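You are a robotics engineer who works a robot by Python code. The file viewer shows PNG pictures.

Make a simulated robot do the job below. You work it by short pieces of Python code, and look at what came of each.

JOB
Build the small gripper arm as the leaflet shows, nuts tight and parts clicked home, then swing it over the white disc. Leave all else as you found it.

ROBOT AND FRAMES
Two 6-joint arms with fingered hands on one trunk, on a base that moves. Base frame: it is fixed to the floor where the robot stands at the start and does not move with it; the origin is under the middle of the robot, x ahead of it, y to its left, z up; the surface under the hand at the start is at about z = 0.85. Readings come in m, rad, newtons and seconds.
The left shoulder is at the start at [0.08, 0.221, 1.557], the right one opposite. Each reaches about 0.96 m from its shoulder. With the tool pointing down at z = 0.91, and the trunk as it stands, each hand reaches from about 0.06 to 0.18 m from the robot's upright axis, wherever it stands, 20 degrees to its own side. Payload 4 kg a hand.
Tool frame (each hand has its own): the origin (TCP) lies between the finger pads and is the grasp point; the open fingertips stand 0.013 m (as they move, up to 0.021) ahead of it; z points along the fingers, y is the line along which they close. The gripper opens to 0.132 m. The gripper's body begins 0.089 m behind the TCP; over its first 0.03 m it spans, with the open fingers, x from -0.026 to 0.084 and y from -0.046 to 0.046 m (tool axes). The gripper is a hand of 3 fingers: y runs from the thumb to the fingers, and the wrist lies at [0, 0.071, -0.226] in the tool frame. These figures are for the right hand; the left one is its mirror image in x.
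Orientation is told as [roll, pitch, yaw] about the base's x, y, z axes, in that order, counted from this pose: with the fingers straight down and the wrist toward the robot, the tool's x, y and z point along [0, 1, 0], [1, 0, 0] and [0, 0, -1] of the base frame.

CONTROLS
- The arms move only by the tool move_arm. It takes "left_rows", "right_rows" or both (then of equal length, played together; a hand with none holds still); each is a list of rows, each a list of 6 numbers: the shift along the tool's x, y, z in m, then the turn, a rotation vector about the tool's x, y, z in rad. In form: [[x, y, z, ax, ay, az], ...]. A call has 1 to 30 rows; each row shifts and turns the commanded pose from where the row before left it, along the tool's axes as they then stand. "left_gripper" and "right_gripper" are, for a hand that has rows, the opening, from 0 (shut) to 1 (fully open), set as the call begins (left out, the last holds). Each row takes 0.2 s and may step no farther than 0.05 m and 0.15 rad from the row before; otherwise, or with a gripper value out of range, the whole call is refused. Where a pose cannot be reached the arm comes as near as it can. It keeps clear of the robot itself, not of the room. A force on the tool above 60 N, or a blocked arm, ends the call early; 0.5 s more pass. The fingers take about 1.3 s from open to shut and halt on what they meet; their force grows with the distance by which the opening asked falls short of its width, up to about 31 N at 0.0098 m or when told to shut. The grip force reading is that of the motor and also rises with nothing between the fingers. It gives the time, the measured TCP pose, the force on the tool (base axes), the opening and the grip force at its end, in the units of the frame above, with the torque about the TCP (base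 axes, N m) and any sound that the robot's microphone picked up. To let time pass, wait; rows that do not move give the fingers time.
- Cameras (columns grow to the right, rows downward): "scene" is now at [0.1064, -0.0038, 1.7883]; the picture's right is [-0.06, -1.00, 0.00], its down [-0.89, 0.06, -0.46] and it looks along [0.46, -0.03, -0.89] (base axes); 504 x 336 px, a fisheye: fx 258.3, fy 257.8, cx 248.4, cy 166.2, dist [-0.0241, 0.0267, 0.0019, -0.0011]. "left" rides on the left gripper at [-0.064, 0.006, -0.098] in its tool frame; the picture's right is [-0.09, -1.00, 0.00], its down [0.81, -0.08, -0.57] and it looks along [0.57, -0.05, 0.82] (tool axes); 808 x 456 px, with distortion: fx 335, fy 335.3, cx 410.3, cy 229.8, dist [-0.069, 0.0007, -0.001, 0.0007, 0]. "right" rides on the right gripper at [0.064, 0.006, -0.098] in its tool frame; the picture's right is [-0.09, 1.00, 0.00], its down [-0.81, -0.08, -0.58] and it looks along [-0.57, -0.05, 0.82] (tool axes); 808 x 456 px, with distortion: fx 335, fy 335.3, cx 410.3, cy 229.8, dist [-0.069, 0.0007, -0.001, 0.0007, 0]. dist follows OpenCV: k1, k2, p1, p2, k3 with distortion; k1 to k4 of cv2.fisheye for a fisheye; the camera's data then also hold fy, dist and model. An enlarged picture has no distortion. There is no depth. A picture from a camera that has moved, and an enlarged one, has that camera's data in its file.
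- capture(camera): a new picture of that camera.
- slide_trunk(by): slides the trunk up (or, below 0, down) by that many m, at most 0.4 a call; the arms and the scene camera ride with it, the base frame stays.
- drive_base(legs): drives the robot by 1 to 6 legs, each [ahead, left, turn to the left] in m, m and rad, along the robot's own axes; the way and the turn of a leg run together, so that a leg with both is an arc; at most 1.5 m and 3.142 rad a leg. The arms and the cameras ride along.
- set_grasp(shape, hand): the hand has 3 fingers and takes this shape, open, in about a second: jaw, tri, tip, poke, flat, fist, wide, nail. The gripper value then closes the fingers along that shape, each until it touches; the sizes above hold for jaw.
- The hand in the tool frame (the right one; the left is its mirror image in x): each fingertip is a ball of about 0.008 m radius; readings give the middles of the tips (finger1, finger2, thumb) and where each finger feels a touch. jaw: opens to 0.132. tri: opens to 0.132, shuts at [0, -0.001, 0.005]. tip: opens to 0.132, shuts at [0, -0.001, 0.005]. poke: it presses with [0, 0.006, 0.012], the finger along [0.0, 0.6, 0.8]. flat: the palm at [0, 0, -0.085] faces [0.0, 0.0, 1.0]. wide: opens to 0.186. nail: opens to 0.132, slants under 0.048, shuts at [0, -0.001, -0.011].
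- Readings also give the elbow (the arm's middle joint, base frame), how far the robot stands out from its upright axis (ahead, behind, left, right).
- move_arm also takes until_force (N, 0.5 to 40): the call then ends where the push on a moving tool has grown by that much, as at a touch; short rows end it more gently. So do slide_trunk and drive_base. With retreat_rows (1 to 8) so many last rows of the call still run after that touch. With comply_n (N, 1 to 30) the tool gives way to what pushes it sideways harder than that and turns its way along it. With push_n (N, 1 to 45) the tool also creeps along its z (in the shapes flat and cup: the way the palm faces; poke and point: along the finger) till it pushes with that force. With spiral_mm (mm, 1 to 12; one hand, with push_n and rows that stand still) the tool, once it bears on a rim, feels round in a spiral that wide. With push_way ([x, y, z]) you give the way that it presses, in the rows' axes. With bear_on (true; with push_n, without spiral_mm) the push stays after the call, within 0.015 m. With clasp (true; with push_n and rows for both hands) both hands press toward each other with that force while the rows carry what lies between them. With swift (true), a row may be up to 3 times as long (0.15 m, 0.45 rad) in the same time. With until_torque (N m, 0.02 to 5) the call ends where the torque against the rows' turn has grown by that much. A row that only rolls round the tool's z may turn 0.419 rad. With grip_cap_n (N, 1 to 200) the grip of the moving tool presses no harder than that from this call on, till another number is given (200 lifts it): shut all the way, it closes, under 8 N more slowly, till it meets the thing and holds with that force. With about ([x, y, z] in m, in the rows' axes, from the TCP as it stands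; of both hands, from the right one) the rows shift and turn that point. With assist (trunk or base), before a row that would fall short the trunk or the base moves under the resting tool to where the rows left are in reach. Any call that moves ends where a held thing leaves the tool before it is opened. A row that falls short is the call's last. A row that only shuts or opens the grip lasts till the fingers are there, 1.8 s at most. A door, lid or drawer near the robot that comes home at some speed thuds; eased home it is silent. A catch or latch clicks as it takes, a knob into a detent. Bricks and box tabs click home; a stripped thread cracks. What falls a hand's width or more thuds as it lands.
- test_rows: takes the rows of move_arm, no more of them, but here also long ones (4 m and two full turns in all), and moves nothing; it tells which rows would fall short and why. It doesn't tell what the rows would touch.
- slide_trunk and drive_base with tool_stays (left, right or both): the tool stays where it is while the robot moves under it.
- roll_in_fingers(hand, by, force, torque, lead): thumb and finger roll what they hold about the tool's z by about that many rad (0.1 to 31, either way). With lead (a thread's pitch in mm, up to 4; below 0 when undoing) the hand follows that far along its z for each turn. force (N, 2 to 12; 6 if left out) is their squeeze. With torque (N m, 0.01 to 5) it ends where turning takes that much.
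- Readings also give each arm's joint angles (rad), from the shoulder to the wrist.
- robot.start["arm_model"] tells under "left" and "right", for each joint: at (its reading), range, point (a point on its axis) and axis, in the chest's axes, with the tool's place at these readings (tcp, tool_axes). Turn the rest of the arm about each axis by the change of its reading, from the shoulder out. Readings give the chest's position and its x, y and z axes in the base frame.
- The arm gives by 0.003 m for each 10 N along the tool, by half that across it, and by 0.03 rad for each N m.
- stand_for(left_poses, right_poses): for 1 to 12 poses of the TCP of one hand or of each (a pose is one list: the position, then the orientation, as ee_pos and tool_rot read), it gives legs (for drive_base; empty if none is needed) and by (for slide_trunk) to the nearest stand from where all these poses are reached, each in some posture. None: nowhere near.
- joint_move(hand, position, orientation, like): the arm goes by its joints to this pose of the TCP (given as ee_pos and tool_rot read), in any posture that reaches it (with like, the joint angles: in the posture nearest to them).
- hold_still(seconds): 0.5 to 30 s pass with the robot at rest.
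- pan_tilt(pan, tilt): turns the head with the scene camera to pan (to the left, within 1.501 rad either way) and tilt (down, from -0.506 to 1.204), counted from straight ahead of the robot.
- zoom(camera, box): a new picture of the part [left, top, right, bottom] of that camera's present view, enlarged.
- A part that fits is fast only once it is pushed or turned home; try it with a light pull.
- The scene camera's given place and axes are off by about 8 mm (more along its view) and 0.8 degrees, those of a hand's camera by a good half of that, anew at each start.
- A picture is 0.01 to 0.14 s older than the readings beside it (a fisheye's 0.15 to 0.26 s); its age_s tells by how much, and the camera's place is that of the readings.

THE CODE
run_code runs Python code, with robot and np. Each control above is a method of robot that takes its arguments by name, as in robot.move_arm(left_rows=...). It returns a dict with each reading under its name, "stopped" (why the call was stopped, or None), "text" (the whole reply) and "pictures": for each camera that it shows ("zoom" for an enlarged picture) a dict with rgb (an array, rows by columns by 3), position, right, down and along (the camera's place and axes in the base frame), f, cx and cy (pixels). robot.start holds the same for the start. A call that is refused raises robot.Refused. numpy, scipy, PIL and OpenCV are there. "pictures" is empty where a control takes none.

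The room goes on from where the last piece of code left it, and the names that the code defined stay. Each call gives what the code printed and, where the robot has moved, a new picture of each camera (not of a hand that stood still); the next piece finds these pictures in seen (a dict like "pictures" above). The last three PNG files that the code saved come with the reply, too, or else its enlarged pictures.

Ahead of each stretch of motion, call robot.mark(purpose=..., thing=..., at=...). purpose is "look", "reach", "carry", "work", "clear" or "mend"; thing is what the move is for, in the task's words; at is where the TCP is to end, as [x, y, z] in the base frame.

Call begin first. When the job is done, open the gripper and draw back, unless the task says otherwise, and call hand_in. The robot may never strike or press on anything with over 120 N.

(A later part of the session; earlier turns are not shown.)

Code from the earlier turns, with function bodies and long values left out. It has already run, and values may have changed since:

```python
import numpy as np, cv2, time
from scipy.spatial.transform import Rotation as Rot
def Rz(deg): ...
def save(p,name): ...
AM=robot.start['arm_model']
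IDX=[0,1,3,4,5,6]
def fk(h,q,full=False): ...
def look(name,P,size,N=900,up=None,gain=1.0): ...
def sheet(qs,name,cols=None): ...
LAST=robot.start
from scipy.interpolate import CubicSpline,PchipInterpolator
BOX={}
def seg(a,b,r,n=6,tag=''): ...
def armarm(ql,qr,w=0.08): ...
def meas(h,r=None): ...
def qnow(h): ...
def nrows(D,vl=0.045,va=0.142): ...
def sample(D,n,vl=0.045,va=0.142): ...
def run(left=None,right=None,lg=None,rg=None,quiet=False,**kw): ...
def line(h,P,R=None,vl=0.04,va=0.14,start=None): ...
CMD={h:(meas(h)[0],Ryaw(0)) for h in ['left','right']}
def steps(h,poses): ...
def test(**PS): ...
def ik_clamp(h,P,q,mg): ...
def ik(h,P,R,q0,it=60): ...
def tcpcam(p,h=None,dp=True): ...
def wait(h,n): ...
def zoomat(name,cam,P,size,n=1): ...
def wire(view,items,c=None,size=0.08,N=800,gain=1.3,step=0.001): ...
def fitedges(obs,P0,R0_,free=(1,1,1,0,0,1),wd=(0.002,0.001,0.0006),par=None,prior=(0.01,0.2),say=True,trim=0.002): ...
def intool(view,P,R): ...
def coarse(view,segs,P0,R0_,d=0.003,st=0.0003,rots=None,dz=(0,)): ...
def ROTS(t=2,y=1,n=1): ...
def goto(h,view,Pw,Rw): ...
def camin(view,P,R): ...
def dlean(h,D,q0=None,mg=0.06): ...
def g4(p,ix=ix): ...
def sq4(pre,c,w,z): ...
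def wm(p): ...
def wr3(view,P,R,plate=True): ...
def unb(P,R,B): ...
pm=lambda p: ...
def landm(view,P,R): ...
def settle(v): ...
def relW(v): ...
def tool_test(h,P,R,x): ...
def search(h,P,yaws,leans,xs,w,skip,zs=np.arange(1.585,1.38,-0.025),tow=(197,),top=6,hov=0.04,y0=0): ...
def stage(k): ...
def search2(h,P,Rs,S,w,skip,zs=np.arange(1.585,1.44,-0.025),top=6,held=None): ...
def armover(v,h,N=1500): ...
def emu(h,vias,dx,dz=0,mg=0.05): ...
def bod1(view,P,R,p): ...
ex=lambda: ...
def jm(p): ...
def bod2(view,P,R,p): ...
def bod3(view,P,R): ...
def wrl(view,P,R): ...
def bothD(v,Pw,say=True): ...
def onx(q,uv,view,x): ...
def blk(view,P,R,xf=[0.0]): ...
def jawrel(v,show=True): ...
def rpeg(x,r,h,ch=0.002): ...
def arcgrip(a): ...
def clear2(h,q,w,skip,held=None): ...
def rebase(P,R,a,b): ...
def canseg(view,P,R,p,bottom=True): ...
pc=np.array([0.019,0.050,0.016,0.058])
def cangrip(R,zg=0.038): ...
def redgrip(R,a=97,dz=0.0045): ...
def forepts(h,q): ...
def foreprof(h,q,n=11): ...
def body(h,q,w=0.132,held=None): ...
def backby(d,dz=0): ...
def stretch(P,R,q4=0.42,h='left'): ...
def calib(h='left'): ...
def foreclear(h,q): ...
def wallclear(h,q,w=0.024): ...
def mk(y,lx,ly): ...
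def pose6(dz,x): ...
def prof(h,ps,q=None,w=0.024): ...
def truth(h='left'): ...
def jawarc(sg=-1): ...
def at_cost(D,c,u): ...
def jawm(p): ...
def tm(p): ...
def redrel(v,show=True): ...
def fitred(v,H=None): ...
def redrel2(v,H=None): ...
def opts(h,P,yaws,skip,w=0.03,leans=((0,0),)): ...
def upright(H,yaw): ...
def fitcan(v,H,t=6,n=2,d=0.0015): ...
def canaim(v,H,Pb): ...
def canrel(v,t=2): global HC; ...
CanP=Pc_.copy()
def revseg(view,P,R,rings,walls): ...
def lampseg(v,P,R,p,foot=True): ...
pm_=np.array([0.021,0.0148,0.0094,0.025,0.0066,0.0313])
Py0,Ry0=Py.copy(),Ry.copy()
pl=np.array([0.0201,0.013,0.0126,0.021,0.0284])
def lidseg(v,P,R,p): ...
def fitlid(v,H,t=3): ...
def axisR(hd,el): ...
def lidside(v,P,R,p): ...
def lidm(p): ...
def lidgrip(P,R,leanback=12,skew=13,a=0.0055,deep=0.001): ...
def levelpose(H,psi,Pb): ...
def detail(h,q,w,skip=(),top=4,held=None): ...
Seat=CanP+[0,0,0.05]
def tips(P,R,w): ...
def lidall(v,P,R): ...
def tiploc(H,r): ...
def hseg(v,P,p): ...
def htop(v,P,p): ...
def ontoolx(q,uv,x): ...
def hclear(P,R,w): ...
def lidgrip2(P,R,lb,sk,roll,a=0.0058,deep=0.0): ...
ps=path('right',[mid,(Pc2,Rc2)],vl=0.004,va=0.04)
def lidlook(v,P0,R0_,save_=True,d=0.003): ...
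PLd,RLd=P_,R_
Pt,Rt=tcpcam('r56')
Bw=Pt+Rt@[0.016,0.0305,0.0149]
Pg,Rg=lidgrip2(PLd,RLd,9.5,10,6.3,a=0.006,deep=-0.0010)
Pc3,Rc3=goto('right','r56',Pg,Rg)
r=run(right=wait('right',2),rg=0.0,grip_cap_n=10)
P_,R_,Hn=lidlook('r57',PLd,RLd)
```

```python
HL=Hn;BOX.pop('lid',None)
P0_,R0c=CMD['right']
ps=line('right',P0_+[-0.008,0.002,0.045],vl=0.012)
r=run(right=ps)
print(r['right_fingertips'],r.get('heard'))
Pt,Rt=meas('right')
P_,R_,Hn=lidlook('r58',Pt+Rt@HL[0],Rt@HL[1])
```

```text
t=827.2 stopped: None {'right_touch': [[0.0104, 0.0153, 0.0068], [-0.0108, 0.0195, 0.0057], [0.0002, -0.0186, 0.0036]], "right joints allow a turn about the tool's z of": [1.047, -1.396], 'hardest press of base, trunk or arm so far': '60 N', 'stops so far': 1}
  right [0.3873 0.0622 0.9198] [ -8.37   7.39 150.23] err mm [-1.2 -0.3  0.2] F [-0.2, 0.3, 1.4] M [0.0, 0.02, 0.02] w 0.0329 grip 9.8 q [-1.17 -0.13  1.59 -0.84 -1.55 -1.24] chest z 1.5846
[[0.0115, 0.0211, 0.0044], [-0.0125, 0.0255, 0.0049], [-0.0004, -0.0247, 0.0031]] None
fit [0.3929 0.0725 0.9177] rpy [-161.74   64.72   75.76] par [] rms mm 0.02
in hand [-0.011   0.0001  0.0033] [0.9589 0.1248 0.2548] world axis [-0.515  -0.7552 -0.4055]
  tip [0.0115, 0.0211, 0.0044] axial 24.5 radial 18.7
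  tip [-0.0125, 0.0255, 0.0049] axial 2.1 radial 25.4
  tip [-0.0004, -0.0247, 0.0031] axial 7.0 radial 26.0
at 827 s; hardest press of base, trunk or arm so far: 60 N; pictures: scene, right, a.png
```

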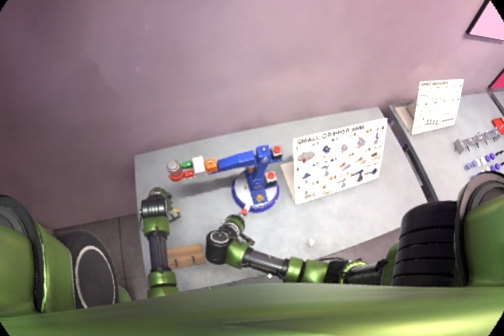

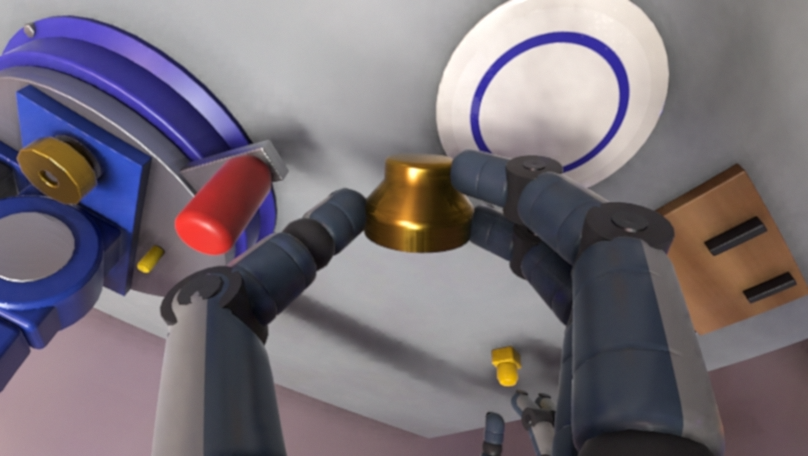

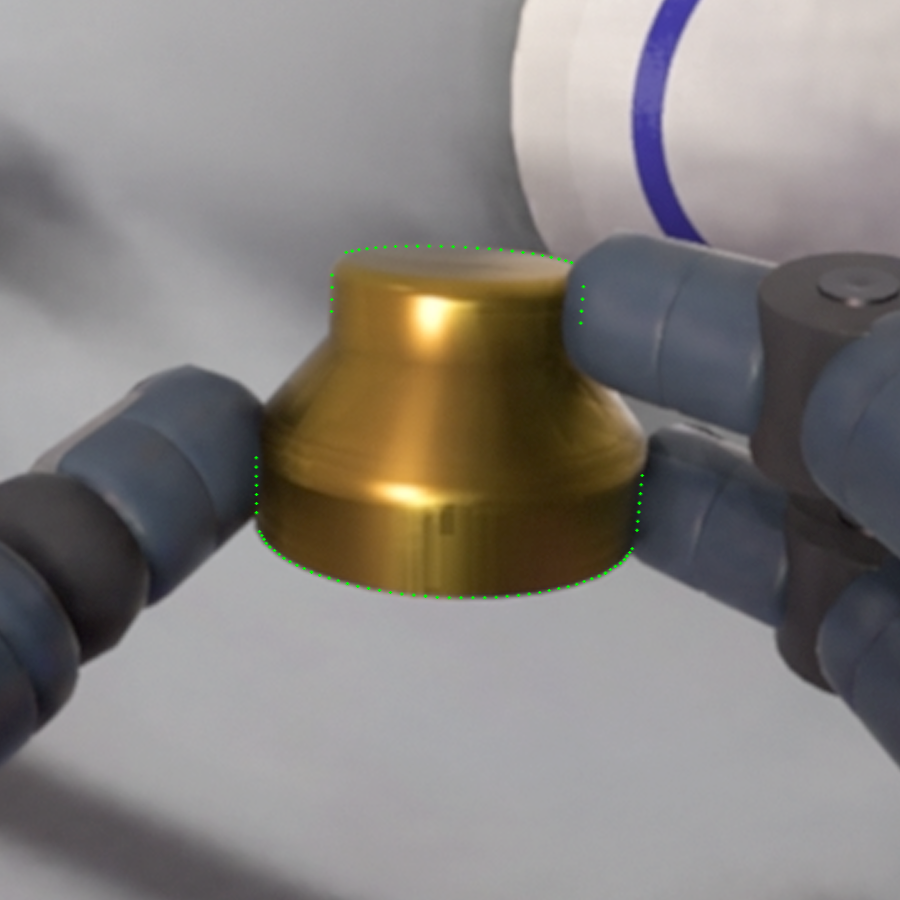

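```python
HL=Hn
_body0=body
def body(h,q,w=0.132,held=None):
    L=[l for l in _body0(h,q,w,held) if l[2] not in('finger','tip')];P,R=fk(h,q);T=lambda v:P+R@np.asarray(v,float)
    for x,s in[(.012,1),(-.012,1),(0,-1)]:
        k=T([x,s*(0.039+w*0.3),-.048]);L+=seg(T([x,s*.035,-.09]),k,0.0125,4,'finger')+seg(k,T([x,s*(w/2+.008),.005]),[0.0122,0.008],5,'tip')
    return L
seed=np.array([-0.74,-0.16,0,1.74,1.58,-0.71,-0.31])
ql=qnow('left')
for psi in range(-10,91,10):
    P,R=levelpose(HL,psi,Seat);q,ok,m=ik('right',P,R,seed)
    wr=fk('right',q,True)[3][4]
    print(psi,ok,round(m,2),q[IDX].round(2),'wrist',wr.round(3),'armarm',armarm(ql,q,0.04),[(d[0],d[1],d[2]) for d in detail('right',q,0.036,skip=('m_can',),top=3)])
```

```text
-10 True 0.57 [-1.3   0.16  1.34  1.37  0.9  -0.08] wrist [0.261 0.202 1.158] armarm -0.0501 [(0.0175, 'm_red', 'tip'), (0.0254, 'm_body2', 'tip'), (0.0265, 'm_green', 'tip')]
0 True 0.61 [-1.26  0.05  1.47  1.33  0.69 -0.04] wrist [0.269 0.161 1.158] armarm -0.036 [(0.0164, 'm_red', 'tip'), (0.0237, 'm_body2', 'tip'), (0.0241, 'm_body', 'tip')]
10 True -1.51 [-1.19 -0.04  1.57  4.37 -0.46 -3.08] wrist [0.285 0.123 1.158] armarm -0.0191 [(0.0156, 'm_red', 'tip'), (0.0186, 'm_body', 'tip'), (0.0224, 'm_body2', 'tip')]
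20 True -1.11 [-1.1  -0.11  1.64  3.97 -0.22 -2.67] wrist [0.306 0.088 1.158] armarm -0.0009 [(0.0111, 'm_body', 'tip'), (0.0129, 'm_red', 'tip'), (0.0204, 'm_body2', 'tip')]
30 True 0.39 [-0.99 -0.15  1.69  2.47 -0.2  -1.16] wrist [0.334 0.057 1.158] armarm 0.0107 [(0.0063, 'm_body', 'tip'), (0.0119, 'm_red', 'finger'), (0.0183, 'm_body2', 'finger')]
40 True 0.87 [-0.86 -0.17  1.7   1.92 -0.45 -0.6 ] wrist [0.366 0.032 1.158] armarm 0.0171 [(0.002, 'm_body', 'finger'), (0.0128, 'm_red', 'tip'), (0.0165, 'm_body2', 'finger')]
50 True 0.89 [-0.73 -0.15  1.68  1.79 -0.74 -0.45] wrist [0.403 0.012 1.158] armarm 0.0241 [(-0.0013, 'm_body', 'finger'), (0.0134, 'm_red', 'tip'), (0.0166, 'm_body2', 'finger')]
60 True 0.93 [-0.62 -0.1   1.63  1.73 -1.02 -0.38] wrist [ 0.442 -0.001  1.158] armarm 0.0332 [(-0.0047, 'm_body', 'finger'), (0.0116, 'm_wr', 'finger'), (0.0137, 'm_red', 'tip')]
70 True 0.73 [-0.54 -0.02  1.55  1.7  -1.28 -0.34] wrist [ 0.483 -0.006  1.158] armarm 0.0438 [(-0.0067, 'm_body', 'finger'), (0.0041, 'm_wr', 'finger'), (0.0072, 'm_wrq', 'finger')]
80 True 0.49 [-0.48  0.07  1.45  1.69 -1.51 -0.32] wrist [ 0.524 -0.005  1.158] armarm 0.0547 [(-0.0295, 'm_el', 'wrist'), (-0.0278, 'm_fore', 'wrist'), (-0.0091, 'm_body', 'palm')]
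90 True 0.28 [-0.44  0.18  1.31  1.68 -1.72 -0.33] wrist [0.564 0.003 1.158] armarm 0.0625 [(-0.0503, 'm_fore', 'wrist'), (-0.0427, 'm_el', 'wrist'), (-0.0267, 'm_elq', 'wrist')]
at 827 s; hardest press of base, trunk or arm so far: 60 N; pictures: none, as the robot has not moved
```

```python
def aa(ql,qr,w=0.04):
    A=body('left',ql,w);B=body('right',qr,w)
    D=np.linalg.norm(np.array([a[0] for a in A])[:,None]-np.array([b[0] for b in B])[None],axis=2)-np.array([a[1] for a in A])[:,None]-np.array([b[1] for b in B])[None]
    i,j=np.unravel_index(D.argmin(),D.shape);return round(float(D.min()),3),A[i][2],B[j][2],A[i][0].round(2),B[j][0].round(2)
print(CMD['left'][0],fk('left',ql,True)[3][[2,4]])
qlow=ik('left',np.array([0.4509,0.303,0.870]),CMD['left'][1],ql)[0]
qout=ik('left',np.array([0.46,0.36,0.93]),CMD['left'][1],ql)[0]
for psi in (25,30,33,36,40):
    P,R=levelpose(HL,psi,Seat);q,ok,m=ik('right',P,R,np.array([-0.86,-0.17,0,1.7,1.92,-0.45,-0.6]))
    print(psi,q[IDX].round(2),[(d[0],d[1],d[2]) for d in detail('right',q,0.036,skip=('m_can',),top=2)]);print('   ',aa(ql,q),'\n   ',aa(qlow,q),'\n   ',aa(qout,q))
print(AM['right']['range'])
```

```text
[0.4513 0.3019 0.914 ] [[0.0499 0.1841 1.2198]
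 [0.3701 0.2797 1.1376]]
25 [-1.05 -0.14  1.67  3.3  -0.15 -1.99] [(0.0082, 'm_body', 'tip'), (0.0123, 'm_red', 'tip')]
    (0.006, 'wrist', 'finger', array([0.37, 0.28, 1.14]), array([0.41, 0.23, 1.18])) 
    (0.033, 'wrist', 'palm', array([0.38, 0.28, 1.09]), array([0.39, 0.18, 1.18])) 
    (0.033, 'wrist', 'finger', array([0.39, 0.34, 1.15]), array([0.43, 0.26, 1.19]))
30 [-0.99 -0.15  1.69  2.47 -0.2  -1.16] [(0.0063, 'm_body', 'tip'), (0.0119, 'm_red', 'finger')]
    (0.011, 'wrist', 'finger', array([0.37, 0.28, 1.14]), array([0.42, 0.24, 1.18])) 
    (0.04, 'wrist', 'palm', array([0.38, 0.28, 1.09]), array([0.39, 0.17, 1.18])) 
    (0.037, 'wrist', 'finger', array([0.39, 0.34, 1.15]), array([0.43, 0.25, 1.19]))
33 [-0.95 -0.16  1.69  2.2  -0.26 -0.88] [(0.0053, 'm_body', 'finger'), (0.0119, 'm_red', 'finger')]
    (0.013, 'wrist', 'finger', array([0.37, 0.28, 1.14]), array([0.42, 0.23, 1.18])) 
    (0.043, 'wrist', 'finger', array([0.38, 0.28, 1.09]), array([0.42, 0.23, 1.18])) 
    (0.04, 'wrist', 'finger', array([0.39, 0.34, 1.15]), array([0.42, 0.25, 1.19]))
36 [-0.91 -0.17  1.7   2.04 -0.34 -0.72] [(0.0035, 'm_body', 'finger'), (0.0123, 'm_red', 'finger')]
    (0.015, 'wrist', 'finger', array([0.37, 0.28, 1.14]), array([0.42, 0.24, 1.19])) 
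    (0.045, 'wrist', 'finger', array([0.38, 0.28, 1.09]), array([0.42, 0.23, 1.18])) 
    (0.043, 'wrist', 'finger', array([0.39, 0.34, 1.15]), array([0.42, 0.24, 1.19]))
40 [-0.86 -0.17  1.7   1.92 -0.45 -0.6 ] [(0.002, 'm_body', 'finger'), (0.0128, 'm_red', 'tip')]
    (0.017, 'wrist', 'finger', array([0.37, 0.28, 1.14]), array([0.42, 0.24, 1.19])) 
    (0.047, 'wrist', 'finger', array([0.38, 0.28, 1.09]), array([0.42, 0.24, 1.19])) 
    (0.047, 'wrist', 'finger', array([0.39, 0.34, 1.15]), array([0.42, 0.24, 1.19]))
[[-1.8675, 1.8675], [-1.15192, 2.16421], [0.0, 0.0], [0.03491, 2.56563], [-2.86234, 2.86234], [-2.00713, 2.00713], [-3.00197, 3.00197]]
at 827 s; hardest press of base, trunk or arm so far: 60 N; pictures: none, as the robot has not moved
```

```python
def jpath(h,keys,end,qend,n=None,vl=0.04,va=0.135):
    q=ik(h,*CMD[h],qnow(h))[0];Q=[q]
    for P,w3 in keys:
        q=q.copy();q[4:]=w3;q=ik_clamp(h,np.array(P,float),q,0.05);Q.append(q)
    Q.append(ik(h,end[0],end[1],qend)[0]);pp=[fk(h,q) for q in Q]
    s=np.r_[0,np.cumsum([max(np.linalg.norm(b[0]-a[0])/.05,Rot.from_matrix(b[1]@a[1].T).magnitude()/.15)+1e-6 for a,b in zip(pp,pp[1:])])]
    f=PchipInterpolator(s,np.array(Q));D=[fk(h,f(t)) for t in np.linspace(0,s[-1],240)];D[0]=CMD[h];D[-1]=end
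    return sample(D,n or nrows(D,vl,va),vl,va)
PSI=35
Pe,Re=levelpose(HL,PSI,Seat+[0,0,0.024])
psR=jpath('right',[((0.375,0.065,1.00),(-0.6,-1.2,-1.2)),((0.385,0.08,1.11),(0.1,-0.7,-1.1)),((0.41,0.125,1.205),(1.15,-0.45,-0.97)),((0.455,0.187,1.247),(1.85,-0.40,-0.85))],(Pe,Re),np.array([-0.93,-0.165,0,1.7,2.1,-0.31,-0.77]))
q=qnow('right');held=[(HL[0]+HL[1][:,2]*0.008,0.022)]
qL=ik('left',np.array([0.4509,0.303,0.880]),CMD['left'][1],ql)[0]
_b1=body
def body(h,q,w=0.132,held=None):
    L=_b1(h,q,w,None);P,R=fk(h,q)
    return L+[(P+R@np.asarray(v),r,'held') for v,r in (held or [])]
for i,(P,R) in enumerate(psR):
    qn,ok,m=ik('right',P,R,q);print(i,P.round(3),qn[IDX].round(2),round(np.abs(qn-q).max(),2),aa(qL,qn)[:3],[(d[0],d[1],d[2]) for d in detail('right',qn,0.036,top=2,held=held)]);q=qn
print(steps('right',psR))
```

```text
0 [0.388 0.062 0.923] [-1.15 -0.14  1.61 -0.82 -1.52 -1.24] 0.03 (0.084, 'fore', 'wrist') [(0.0229, 'handle', 'tip'), (0.0458, 'table', 'held')]
1 [0.387 0.063 0.933] [-1.13 -0.19  1.69 -0.8  -1.47 -1.24] 0.08 (0.099, 'fore', 'wrist') [(0.027, 'handle', 'tip'), (0.057, 'table', 'held')]
2 [0.385 0.063 0.955] [-1.1  -0.27  1.82 -0.75 -1.39 -1.23] 0.12 (0.124, 'fore', 'wrist') [(0.0363, 'handle', 'tip'), (0.0756, 'turntable', 'tip')]
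3 [0.381 0.064 0.979] [-1.06 -0.34  1.93 -0.69 -1.3  -1.22] 0.12 (0.152, 'fore', 'wrist') [(0.0511, 'handle', 'tip'), (0.095, 'turntable', 'tip')]
4 [0.376 0.065 0.999] [-1.01 -0.41  2.02 -0.61 -1.21 -1.2 ] 0.09 (0.15, 'wrist', 'finger') [(0.0675, 'handle', 'tip'), (0.1128, 'turntable', 'tip')]
5 [0.372 0.065 1.01 ] [-0.95 -0.46  2.06 -0.51 -1.11 -1.19] 0.1 (0.15, 'wrist', 'tip') [(0.077, 'handle', 'tip'), (0.1227, 'turntable', 'tip')]
6 [0.372 0.065 1.022] [-0.88 -0.5   2.09 -0.42 -1.03 -1.17] 0.1 (0.145, 'wrist', 'tip') [(0.0856, 'handle', 'tip'), (0.1262, 'm_col', 'finger')]
7 [0.374 0.065 1.036] [-0.81 -0.53  2.11 -0.32 -0.95 -1.16] 0.1 (0.14, 'wrist', 'tip') [(0.0948, 'handle', 'tip'), (0.126, 'm_col', 'finger')]
8 [0.377 0.065 1.052] [-0.75 -0.56  2.13 -0.23 -0.88 -1.14] 0.1 (0.137, 'wrist', 'tip') [(0.105, 'handle', 'tip'), (0.1254, 'm_col', 'finger')]
9 [0.381 0.067 1.069] [-0.7  -0.58  2.14 -0.13 -0.81 -1.13] 0.1 (0.135, 'wrist', 'tip') [(0.1156, 'handle', 'tip'), (0.124, 'm_fore2', 'held')]
10 [0.385 0.071 1.088] [-0.66 -0.59  2.15 -0.03 -0.76 -1.12] 0.1 (0.133, 'wrist', 'tip') [(0.1135, 'm_body', 'held'), (0.115, 'm_fore2', 'held')]
11 [0.385 0.078 1.107] [-0.64 -0.6   2.16  0.08 -0.71 -1.1 ] 0.11 (0.128, 'wrist', 'tip') [(0.1039, 'm_body', 'held'), (0.1096, 'm_fore2', 'held')]
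12 [0.383 0.089 1.125] [-0.64 -0.6   2.16  0.19 -0.67 -1.09] 0.11 (0.121, 'wrist', 'tip') [(0.0988, 'm_body', 'held'), (0.1032, 'm_red', 'held')]
13 [0.382 0.097 1.141] [-0.65 -0.59  2.15  0.31 -0.63 -1.07] 0.12 (0.118, 'wrist', 'tip') [(0.0965, 'm_body', 'held'), (0.0977, 'm_red', 'held')]
14 [0.382 0.104 1.156] [-0.65 -0.59  2.13  0.43 -0.59 -1.06] 0.12 (0.114, 'wrist', 'tip') [(0.0935, 'm_red', 'held'), (0.0942, 'm_body', 'held')]
15 [0.383 0.11  1.168] [-0.66 -0.58  2.11  0.55 -0.56 -1.05] 0.12 (0.109, 'wrist', 'tip') [(0.0892, 'm_red', 'held'), (0.091, 'm_body', 'held')]
16 [0.386 0.115 1.178] [-0.67 -0.57  2.09  0.66 -0.53 -1.03] 0.12 (0.105, 'wrist', 'tip') [(0.0851, 'm_red', 'held'), (0.0869, 'm_body', 'held')]
17 [0.39  0.118 1.187] [-0.68 -0.55  2.07  0.78 -0.51 -1.02] 0.12 (0.103, 'wrist', 'tip') [(0.0811, 'm_red', 'held'), (0.0825, 'm_body', 'held')]
18 [0.396 0.121 1.194] [-0.69 -0.54  2.05  0.9  -0.48 -1.  ] 0.12 (0.102, 'wrist', 'tip') [(0.0769, 'm_red', 'held'), (0.0777, 'm_body', 'held')]
19 [0.402 0.123 1.2  ] [-0.71 -0.53  2.02  1.02 -0.47 -0.99] 0.12 (0.101, 'wrist', 'tip') [(0.0724, 'm_body', 'held'), (0.0725, 'm_red', 'held')]
20 [0.409 0.125 1.205] [-0.72 -0.51  2.    1.14 -0.45 -0.97] 0.12 (0.102, 'wrist', 'tip') [(0.0669, 'm_body', 'held'), (0.0678, 'm_red', 'held')]
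21 [0.416 0.128 1.21 ] [-0.73 -0.49  1.98  1.26 -0.44 -0.96] 0.12 (0.1, 'wrist', 'tip') [(0.062, 'm_body', 'held'), (0.0638, 'm_red', 'held')]
22 [0.423 0.133 1.218] [-0.75 -0.47  1.96  1.38 -0.43 -0.95] 0.12 (0.095, 'wrist', 'finger') [(0.0584, 'm_body', 'held'), (0.0607, 'm_red', 'held')]
23 [0.43  0.14  1.225] [-0.77 -0.44  1.95  1.5  -0.43 -0.93] 0.12 (0.088, 'wrist', 'finger') [(0.0561, 'm_body', 'held'), (0.0586, 'm_red', 'held')]
24 [0.437 0.149 1.233] [-0.8  -0.41  1.93  1.62 -0.43 -0.92] 0.12 (0.083, 'wrist', 'finger') [(0.053, 'm_can', 'held'), (0.0548, 'm_body', 'held')]
25 [0.444 0.16  1.24 ] [-0.83 -0.37  1.9   1.73 -0.42 -0.9 ] 0.11 (0.078, 'wrist', 'finger') [(0.0436, 'm_can', 'held'), (0.0545, 'm_body', 'held')]
26 [0.452 0.179 1.246] [-0.86 -0.32  1.87  1.83 -0.41 -0.87] 0.1 (0.071, 'wrist', 'finger') [(0.0321, 'm_can', 'held'), (0.0562, 'm_body', 'held')]
27 [0.466 0.203 1.244] [-0.89 -0.25  1.83  1.87 -0.37 -0.77] 0.1 (0.062, 'wrist', 'finger') [(0.0172, 'm_can', 'held'), (0.0519, 'm_body', 'tip')]
28 [0.479 0.216 1.237] [-0.91 -0.21  1.8   1.88 -0.32 -0.65] 0.12 (0.058, 'wrist', 'finger') [(0.0076, 'm_can', 'held'), (0.0374, 'm_body', 'finger')]
29 [0.487 0.225 1.232] [-0.92 -0.18  1.78  1.88 -0.3  -0.58] 0.08 (0.057, 'wrist', 'finger') [(0.0024, 'm_can', 'held'), (0.0291, 'm_body', 'finger')]
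30 [0.49  0.228 1.23 ] [-0.93 -0.17  1.77  1.88 -0.29 -0.55] 0.03 (0.056, 'wrist', 'finger') [(0.0006, 'm_can', 'held'), (0.0266, 'm_body', 'finger')]
(np.float64(0.0275), np.float64(0.1314))
at 827 s; hardest press of base, trunk or arm so far: 60 N; pictures: none, as the robot has not moved
```

```python
zoomat('l88','left',np.r_[Py0[:2],0.865],0.06,n=1);settle('l88')
Py,Ry=np.r_[Py0[:2],0.849],Rz(89.5)
Py,Ry=coarse('l88',lampseg('l88',Py,Ry,pm_),Py,Ry,d=0.003,st=0.0004,rots=ROTS(0,3),dz=(-0.001,0,0.001,0.002))
for k in range(2):Py,Ry,_=fitedges([('l88',lampseg('l88',Py,Ry,pm_))],Py,Ry,free=(1,1,1,0,0,1),wd=(0.0008,0.0005,0.0004))
save(wire('l88',[(lampseg('l88',Py,Ry,pm_),Py,Ry)],size=0.05,N=900,gain=1.6),'a.png');print(tcpcam('l88')[0],CMD['left'][0],meas('left')[0])
```

```text
fit [0.4509 0.3019 0.8502] rpy [ 0.    0.   90.28] par [] rms mm 0.04
fit [0.4509 0.3019 0.8502] rpy [ 0.    0.   90.29] par [] rms mm 0.04
[0.4488 0.3005 0.9138] [0.4513 0.3019 0.914 ] [0.4493 0.3005 0.9141]
at 827 s; hardest press of base, trunk or arm so far: 60 N; pictures: a.png
```

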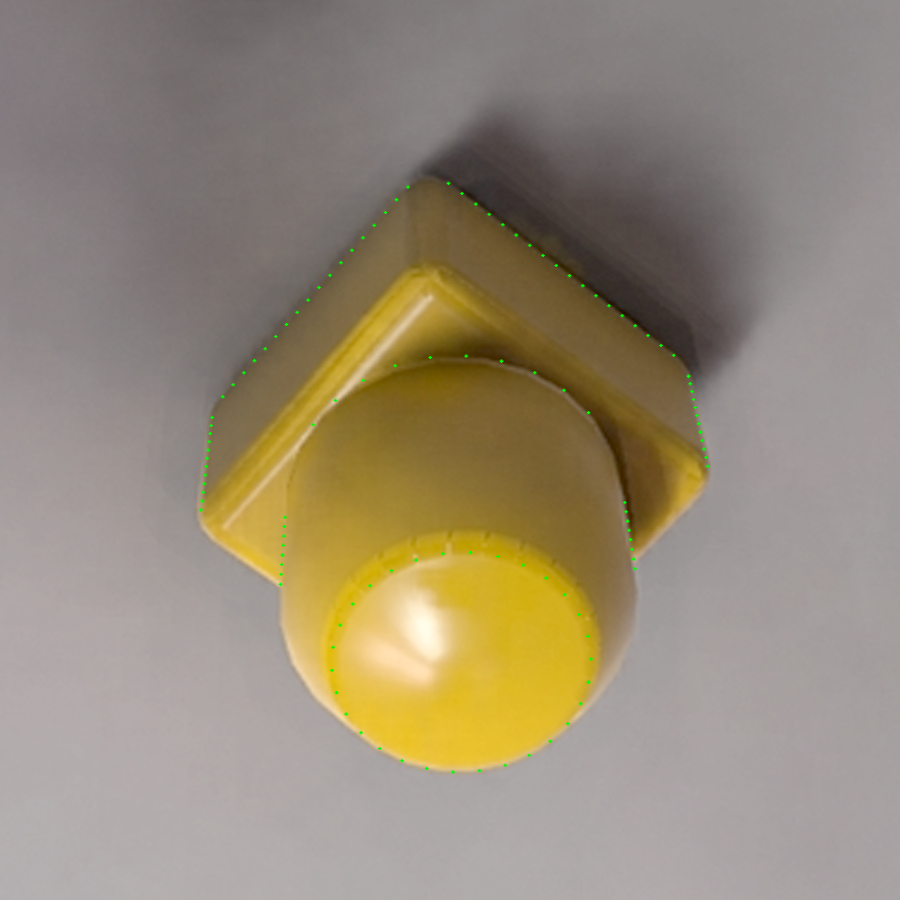

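```python
zoomat('r59','right',Py+[0,0,0.016],0.05,n=1);settle('r59')
P2,R2=coarse('r59',lampseg('r59',Py,Ry,pm_),Py,Ry,d=0.004,st=0.0005,dz=(-0.002,-0.001,0,0.001,0.002))
P2,R2,_=fitedges([('r59',lampseg('r59',P2,R2,pm_))],P2,R2,free=(1,1,1,0,0,0),wd=(0.001,0.0006))
def hs(v,P,R,zs,r):
    o=camin(v,P,R);a=np.arctan2(o[1],o[0]);S=[]
    for z in zs:
        for s in(1,-1):t=a+s*np.pi/2;S.append(((r*np.cos(t),r*np.sin(t),z),((r+0.003)*np.cos(t),(r+0.003)*np.sin(t),z)))
    return S
sheet([wire('r59',[(hs('r59',P2,R2,[0.0148,0.02,0.025,0.03,0.035],0.0094),P2,R2)],c=P2+[0,0,0.018],size=0.05,N=700,step=0.0005,gain=1.3),wire('l88',[(hs('l88',Py,Ry,[0.0148,0.02,0.025,0.03,0.035],0.0094),Py,Ry)],c=Py+[0,0,0.018],size=0.05,N=700,step=0.0005,gain=1.6)],'a.png')
```

```text
fit [0.4502 0.2979 0.8515] rpy [ 0.    0.   90.29] par [] rms mm 0.07
at 827 s; hardest press of base, trunk or arm so far: 60 N; pictures: a.png
```

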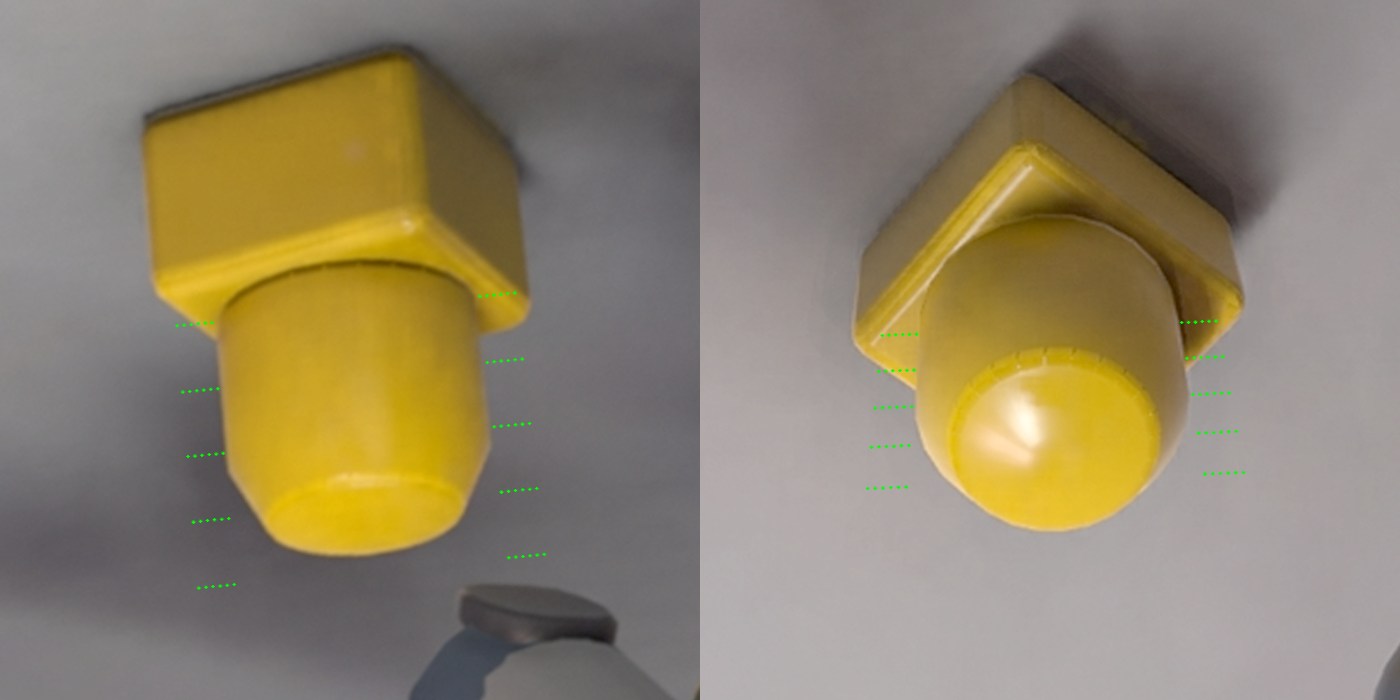

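```python
Rt=tcpcam('l88')[1]
Pgy=Py+[0,0,0.0227]-Rt@[0,0.00285,0.0045]
Pcy,Rcy=goto('left','l88',Pgy,Rt);print(Pgy,Pcy)
Pe,Re=levelpose(HL,PSI,Seat+[0,0,0.026])
psR=jpath('right',[((0.378,0.068,1.00),(-0.6,-1.2,-1.2)),((0.387,0.088,1.11),(0.1,-0.7,-1.1)),((0.41,0.128,1.205),(1.1,-0.46,-0.93)),((0.452,0.183,1.247),(1.7,-0.38,-0.72))],(Pe,Re),np.array([-0.93,-0.165,0,1.7,2.1,-0.31,-0.77]),va=0.142)
psL=line('left',Pcy,Rcy,vl=0.005);psL=psL+[psL[-1]]*(len(psR)-len(psL))
q=qnow('right');o=[]
for i,(P,R) in enumerate(psR):
    q=ik('right',P,R,q)[0];o.append((aa(ik('left',*psL[i],qnow('left'))[0],q)[0],detail('right',q,0.036,top=1,held=held)[0][:2]))
print(o,q[IDX].round(2));print(len(psR),steps('right',psR));print(detail('left',ik('left',Pcy,Rcy,qnow('left'))[0],0.039,skip=('yellow','table')))
test(left=psL,right=psR)
```

```text
[0.453  0.3038 0.8774] [0.4554 0.3052 0.8776]
[(0.086, (0.0229, 'handle')), (0.101, (0.0267, 'handle')), (0.126, (0.0369, 'handle')), (0.154, (0.0534, 'handle')), (0.152, (0.0691, 'handle')), (0.149, (0.0788, 'handle')), (0.141, (0.0886, 'handle')), (0.135, (0.0991, 'handle')), (0.13, (0.1105, 'handle')), (0.128, (0.1124, 'm_body')), (0.125, (0.101, 'm_body')), (0.117, (0.0949, 'm_body')), (0.113, (0.0927, 'm_red')), (0.11, (0.0891, 'm_red')), (0.105, (0.0852, 'm_red')), (0.101, (0.0814, 'm_red')), (0.1, (0.0775, 'm_red')), (0.099, (0.0734, 'm_red')), (0.1, (0.0689, 'm_red')), (0.102, (0.0637, 'm_body')), (0.099, (0.0596, 'm_body')), (0.092, (0.0575, 'm_body')), (0.084, (0.0529, 'm_can')), (0.079, (0.0438, 'm_can')), (0.074, (0.0341, 'm_can')), (0.069, (0.0215, 'm_can')), (0.063, (0.01, 'm_can')), (0.06, (0.0045, 'm_can')), (0.059, (0.0026, 'm_can'))] [-0.93 -0.17  1.78  1.86 -0.28 -0.53]
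29 (np.float64(0.0262), np.float64(0.1406))
[(0.0397, 'm_red', 'wrist', array([0.381, 0.285, 1.101])), (0.0501, 'm_can', 'wrist', array([0.381, 0.285, 1.101])), (0.0506, 'm_body3', 'wrist', array([0.381, 0.285, 1.101])), (0.0635, 'm_green', 'wrist', array([0.381, 0.285, 1.101]))]
every row is in reach
at 827 s; hardest press of base, trunk or arm so far: 60 N; pictures: scene
```

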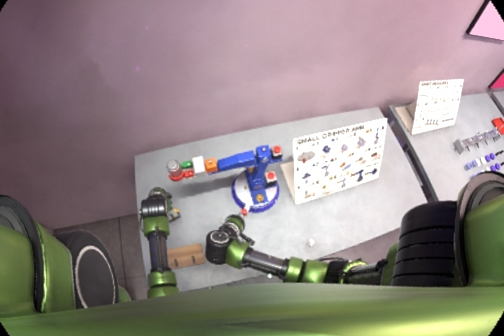

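```python
robot.mark(purpose='carry',thing='gold lid',at=[float(x) for x in levelpose(HL,PSI,Seat)[0]])
r=run(left=psL,right=psR)
print(r['right_fingertips'],r.get('heard'),'lean' in r['text'])
Pt,Rt=meas('right')
P_,R_,Hn=lidlook('r60',Pt+Rt@HL[0],Rt@HL[1])
zoomat('s17','scene',Seat+[0,0,0.02],0.12);save(look('s17',Seat+[0,0,0.02],0.16,800),'b.png')
```

```text
t=833.5 stopped: None {'right_touch': [[0.0101, 0.015, 0.0073], [-0.0115, 0.0184, 0.0066], [-0.0001, -0.0184, 0.0047]], "left joints allow a turn about the tool's z of": [0.0, -2.618], "right joints allow a turn about the tool's z of": [0.698, 0.0], 'hardest press of base, trunk or arm so far': '60 N', 'stops so far': 1}
  left [0.4517 0.3031 0.8762] [   6.3     0.57 -146.85] err mm [-3.7 -2.1 -1.4] F [0.5, -0.1, 0.6] M [0.0, 0.01, 0.0] w 0.0389 grip 0.0 q [ 0.19 -0.31  1.65 -0.17 -0.64 -2.72] chest z 1.5846
  right [0.4886 0.227  1.2333] [104.74  -7.39 -57.07] err mm [-1.3 -0.6  1. ] F [-1.0, 0.7, -0.3] M [-0.04, 0.01, 0.0] w 0.0329 grip 9.8 q [-0.94 -0.18  1.79  1.86 -0.26 -0.53] chest z 1.5846
[[0.0119, 0.0199, 0.0052], [-0.0127, 0.0252, 0.005], [-0.0004, -0.0252, 0.0036]] None False
fit [0.4949 0.2304 1.2228] rpy [-0.27  0.77 16.69] par [] rms mm 0.02
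in hand [-0.0108 -0.0003  0.0036] [0.9552 0.1293 0.2663] world axis [0.0115 0.0084 0.9999]
  tip [0.0119, 0.0199, 0.0052] axial 24.8 radial 17.7
  tip [-0.0127, 0.0252, 0.005] axial 1.9 radial 25.5
  tip [-0.0004, -0.0252, 0.0036] axial 6.8 radial 26.1
at 834 s; hardest press of base, trunk or arm so far: 60 N; pictures: scene, right, left, a.png, b.png
```

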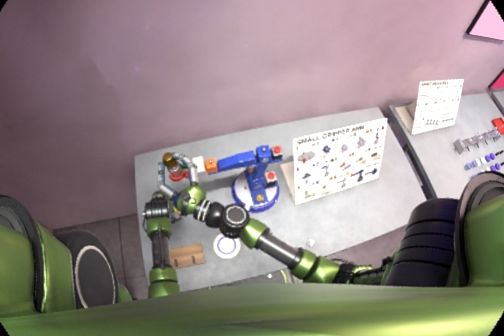

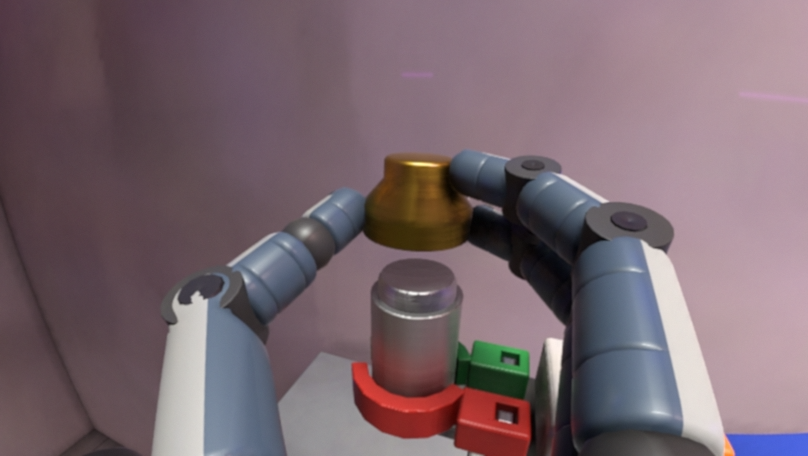

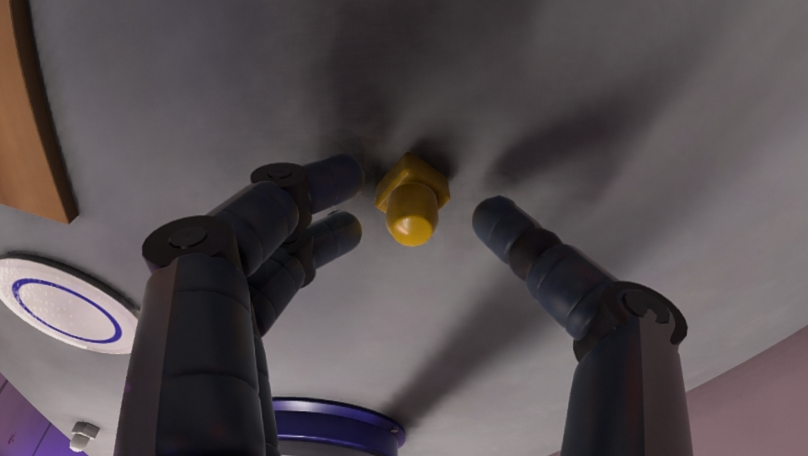

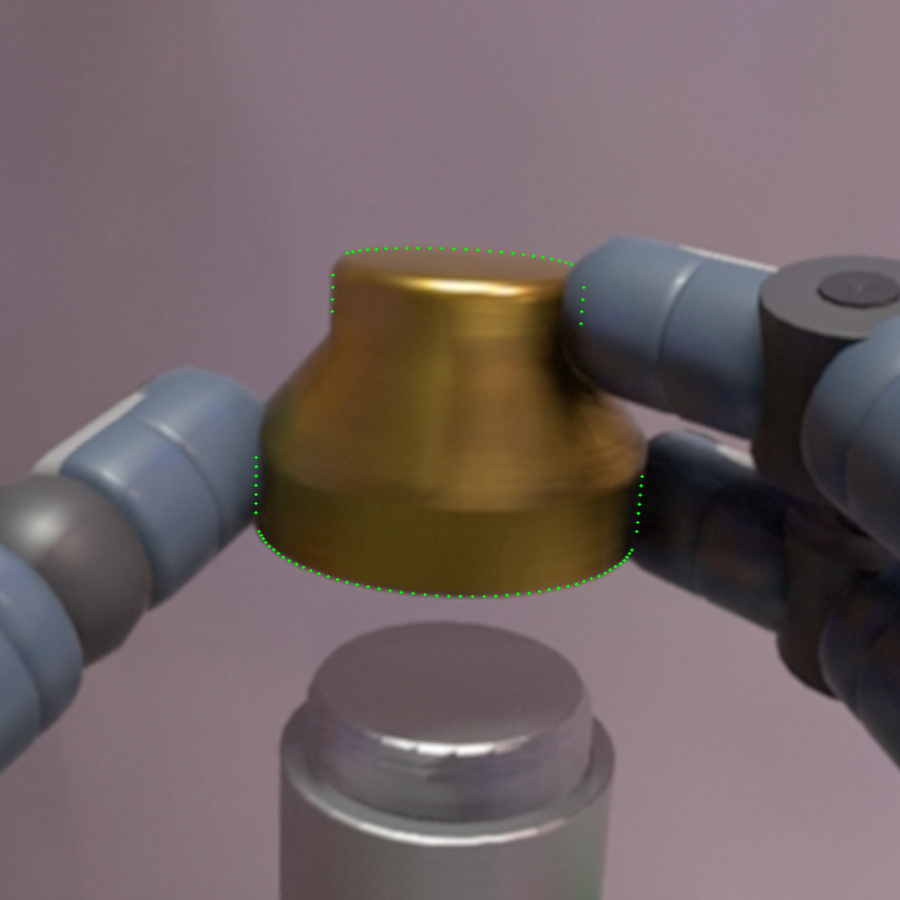

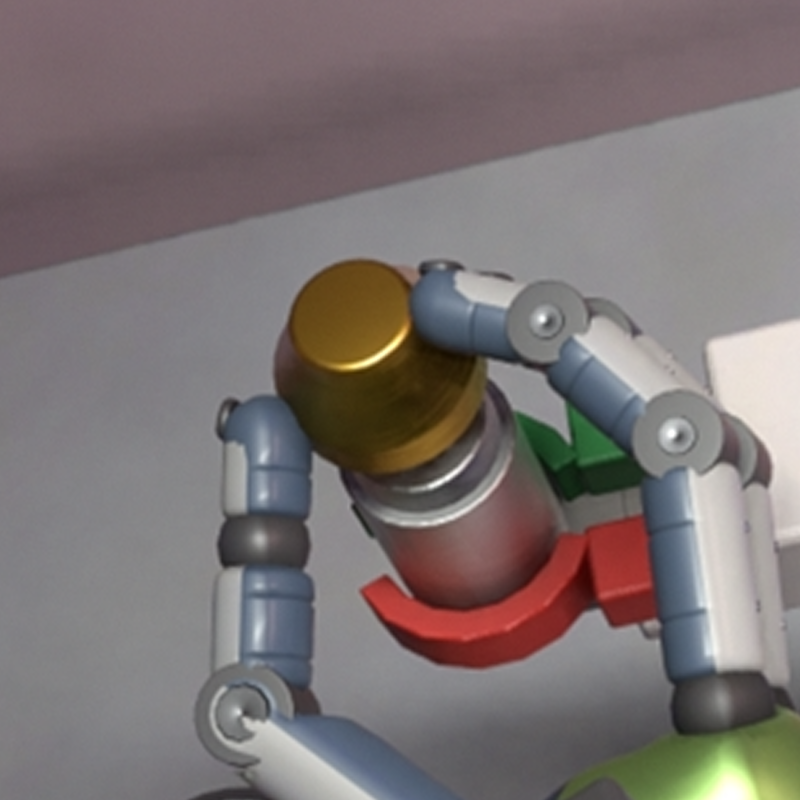

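```python
def both(v,H,Cp,Cr=np.eye(3),sv=True):
    Pt,Rt=meas('right');zoomat(v,'right',Seat+[0,0,0.0],0.11,n=2);settle(v);Pt,Rt=tcpcam(v)
    P_,R_=Pt+Rt@H[0],Rt@H[1]
    for k in range(3):P_,R_,_=fitedges([(v,lidall(v,P_,R_))],P_,R_,free=(1,1,1,1,1,1),wd=(0.001,0.0006,0.0004),say=k==2)
    return P_,R_
PL_,RL_=both('r61',Hn,CanP)
def canside(v,P,R,top=True):
    Rb,H1,Rn,H2=pc
    return revseg(v,P,R,[(Rb-0.0003,H1-0.0003,88,1),(Rn,H1,70,1)]+([(Rn-0.0006,H2-0.0002,75,0)] if top else []),[(Rb,0.02,Rb,H1-0.002)]+([(Rn,H1+0.002,Rn,H2-0.0015)] if top else []))
Pc_,Rc_=coarse('r61',canside('r61',CanP,np.eye(3)),CanP,np.eye(3),d=0.003,st=0.0005,dz=(-0.002,-0.001,0,0.001,0.002))
for k in range(3):Pc_,Rc_,_=fitedges([('r61',canside('r61',Pc_,Rc_))],Pc_,Rc_,free=(1,1,1,1,1,0),wd=(0.001,0.0006,0.0004),say=k==2)
S_=Pc_+Rc_[:,2]*0.05;print('seat',S_,'can axis',Rc_[:,2],'lid',PL_,RL_[:,2],'diff',(S_-PL_)*1000)
save(wire('r61',[(lidall('r61',PL_,RL_),PL_,RL_),(canside('r61',Pc_,Rc_),Pc_,Rc_)],c=S_+[0,0,0.012],size=0.095,N=1100),'a.png')
```

```text
fit [0.4945 0.2303 1.2229] rpy [-0.06  0.87 15.41] par [] rms mm 0.02
fit [0.496  0.2291 1.1462] rpy [-0.32  0.01  0.  ] par [] rms mm 0.06
seat [0.496  0.2294 1.1962] can axis [0.0002 0.0056 1.    ] lid [0.4945 0.2303 1.2229] [0.0144 0.0051 0.9999] diff [  1.5434  -0.8558 -26.6833]
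at 834 s; hardest press of base, trunk or arm so far: 60 N; pictures: a.png
```

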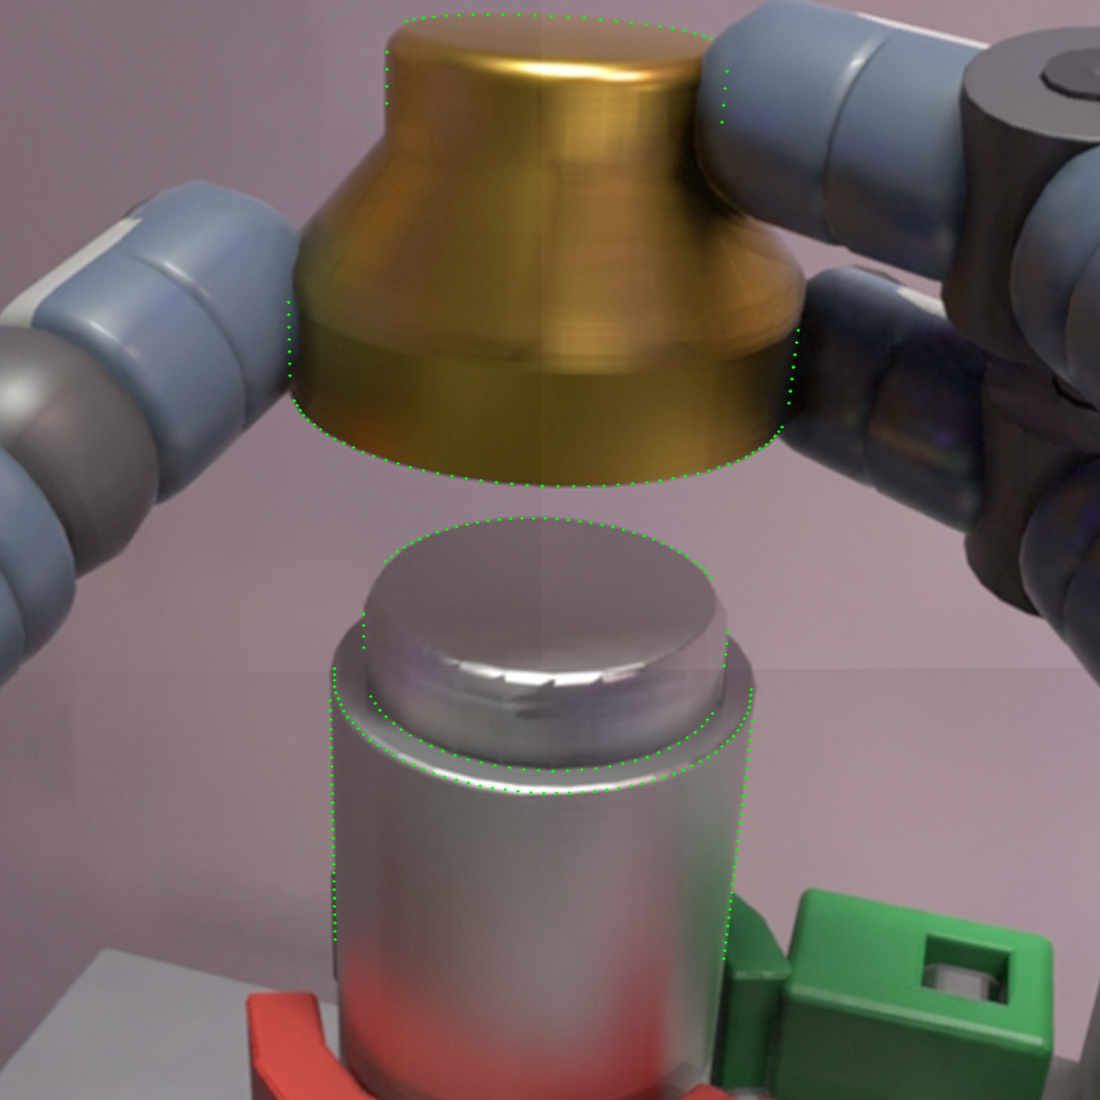

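```python
def lidtop(v,P,R):
    Rs,h1,Rk,h2,h3=pl;return revseg(v,P,R,[(Rs-0.0001,0.0003,45,1),(Rk-0.0003,h3-0.0004,60,0)],[])
def cantop(v,P,R):
    Rb,H1,Rn,H2=pc;return revseg(v,P,R,[(Rn,H1,50,1)],[(Rb,0.02,Rb,H1-0.004)])
a1,_=coarse('s17',lidtop('s17',PL_,RL_),PL_,RL_,d=0.004,st=0.0003);a1,_,_=fitedges([('s17',lidtop('s17',a1,RL_))],a1,RL_,free=(1,1,0,0,0,0),wd=(0.001,0.0007))
a2,_=coarse('s17',cantop('s17',Pc_,Rc_),Pc_+(a1-PL_),Rc_,d=0.0015,st=0.0003);a2,_,_=fitedges([('s17',cantop('s17',a2,Rc_))],a2,Rc_,free=(1,1,0,0,0,0),wd=(0.0008,0.0006))
print((a1-PL_)*1000,(a2-Pc_)*1000,'rel in view axes',Rz(-35)@((a1-PL_)-(a2-Pc_))*1000)
sh=a1-PL_
save(wire('s17',[(lidtop('s17',a1,RL_),a1,RL_),(canside('s17',Pc_,Rc_,False),Pc_+sh,Rc_,(255,0,255))],c=S_+[0,0,0.015],size=0.085,N=1000,step=0.0015),'a.png')
```

```text
fit [0.4958 0.2303 1.2229] rpy [-0.06  0.87 15.41] par [] rms mm 0.05
fit [0.4963 0.23   1.1462] rpy [-0.32  0.01  0.  ] par [] rms mm 0.07
[1.3014 0.08   0.    ] [0.2319 0.8334 0.    ] rel in view axes [ 0.4439 -1.2306  0.    ]
at 834 s; hardest press of base, trunk or arm so far: 60 N; pictures: a.png
```

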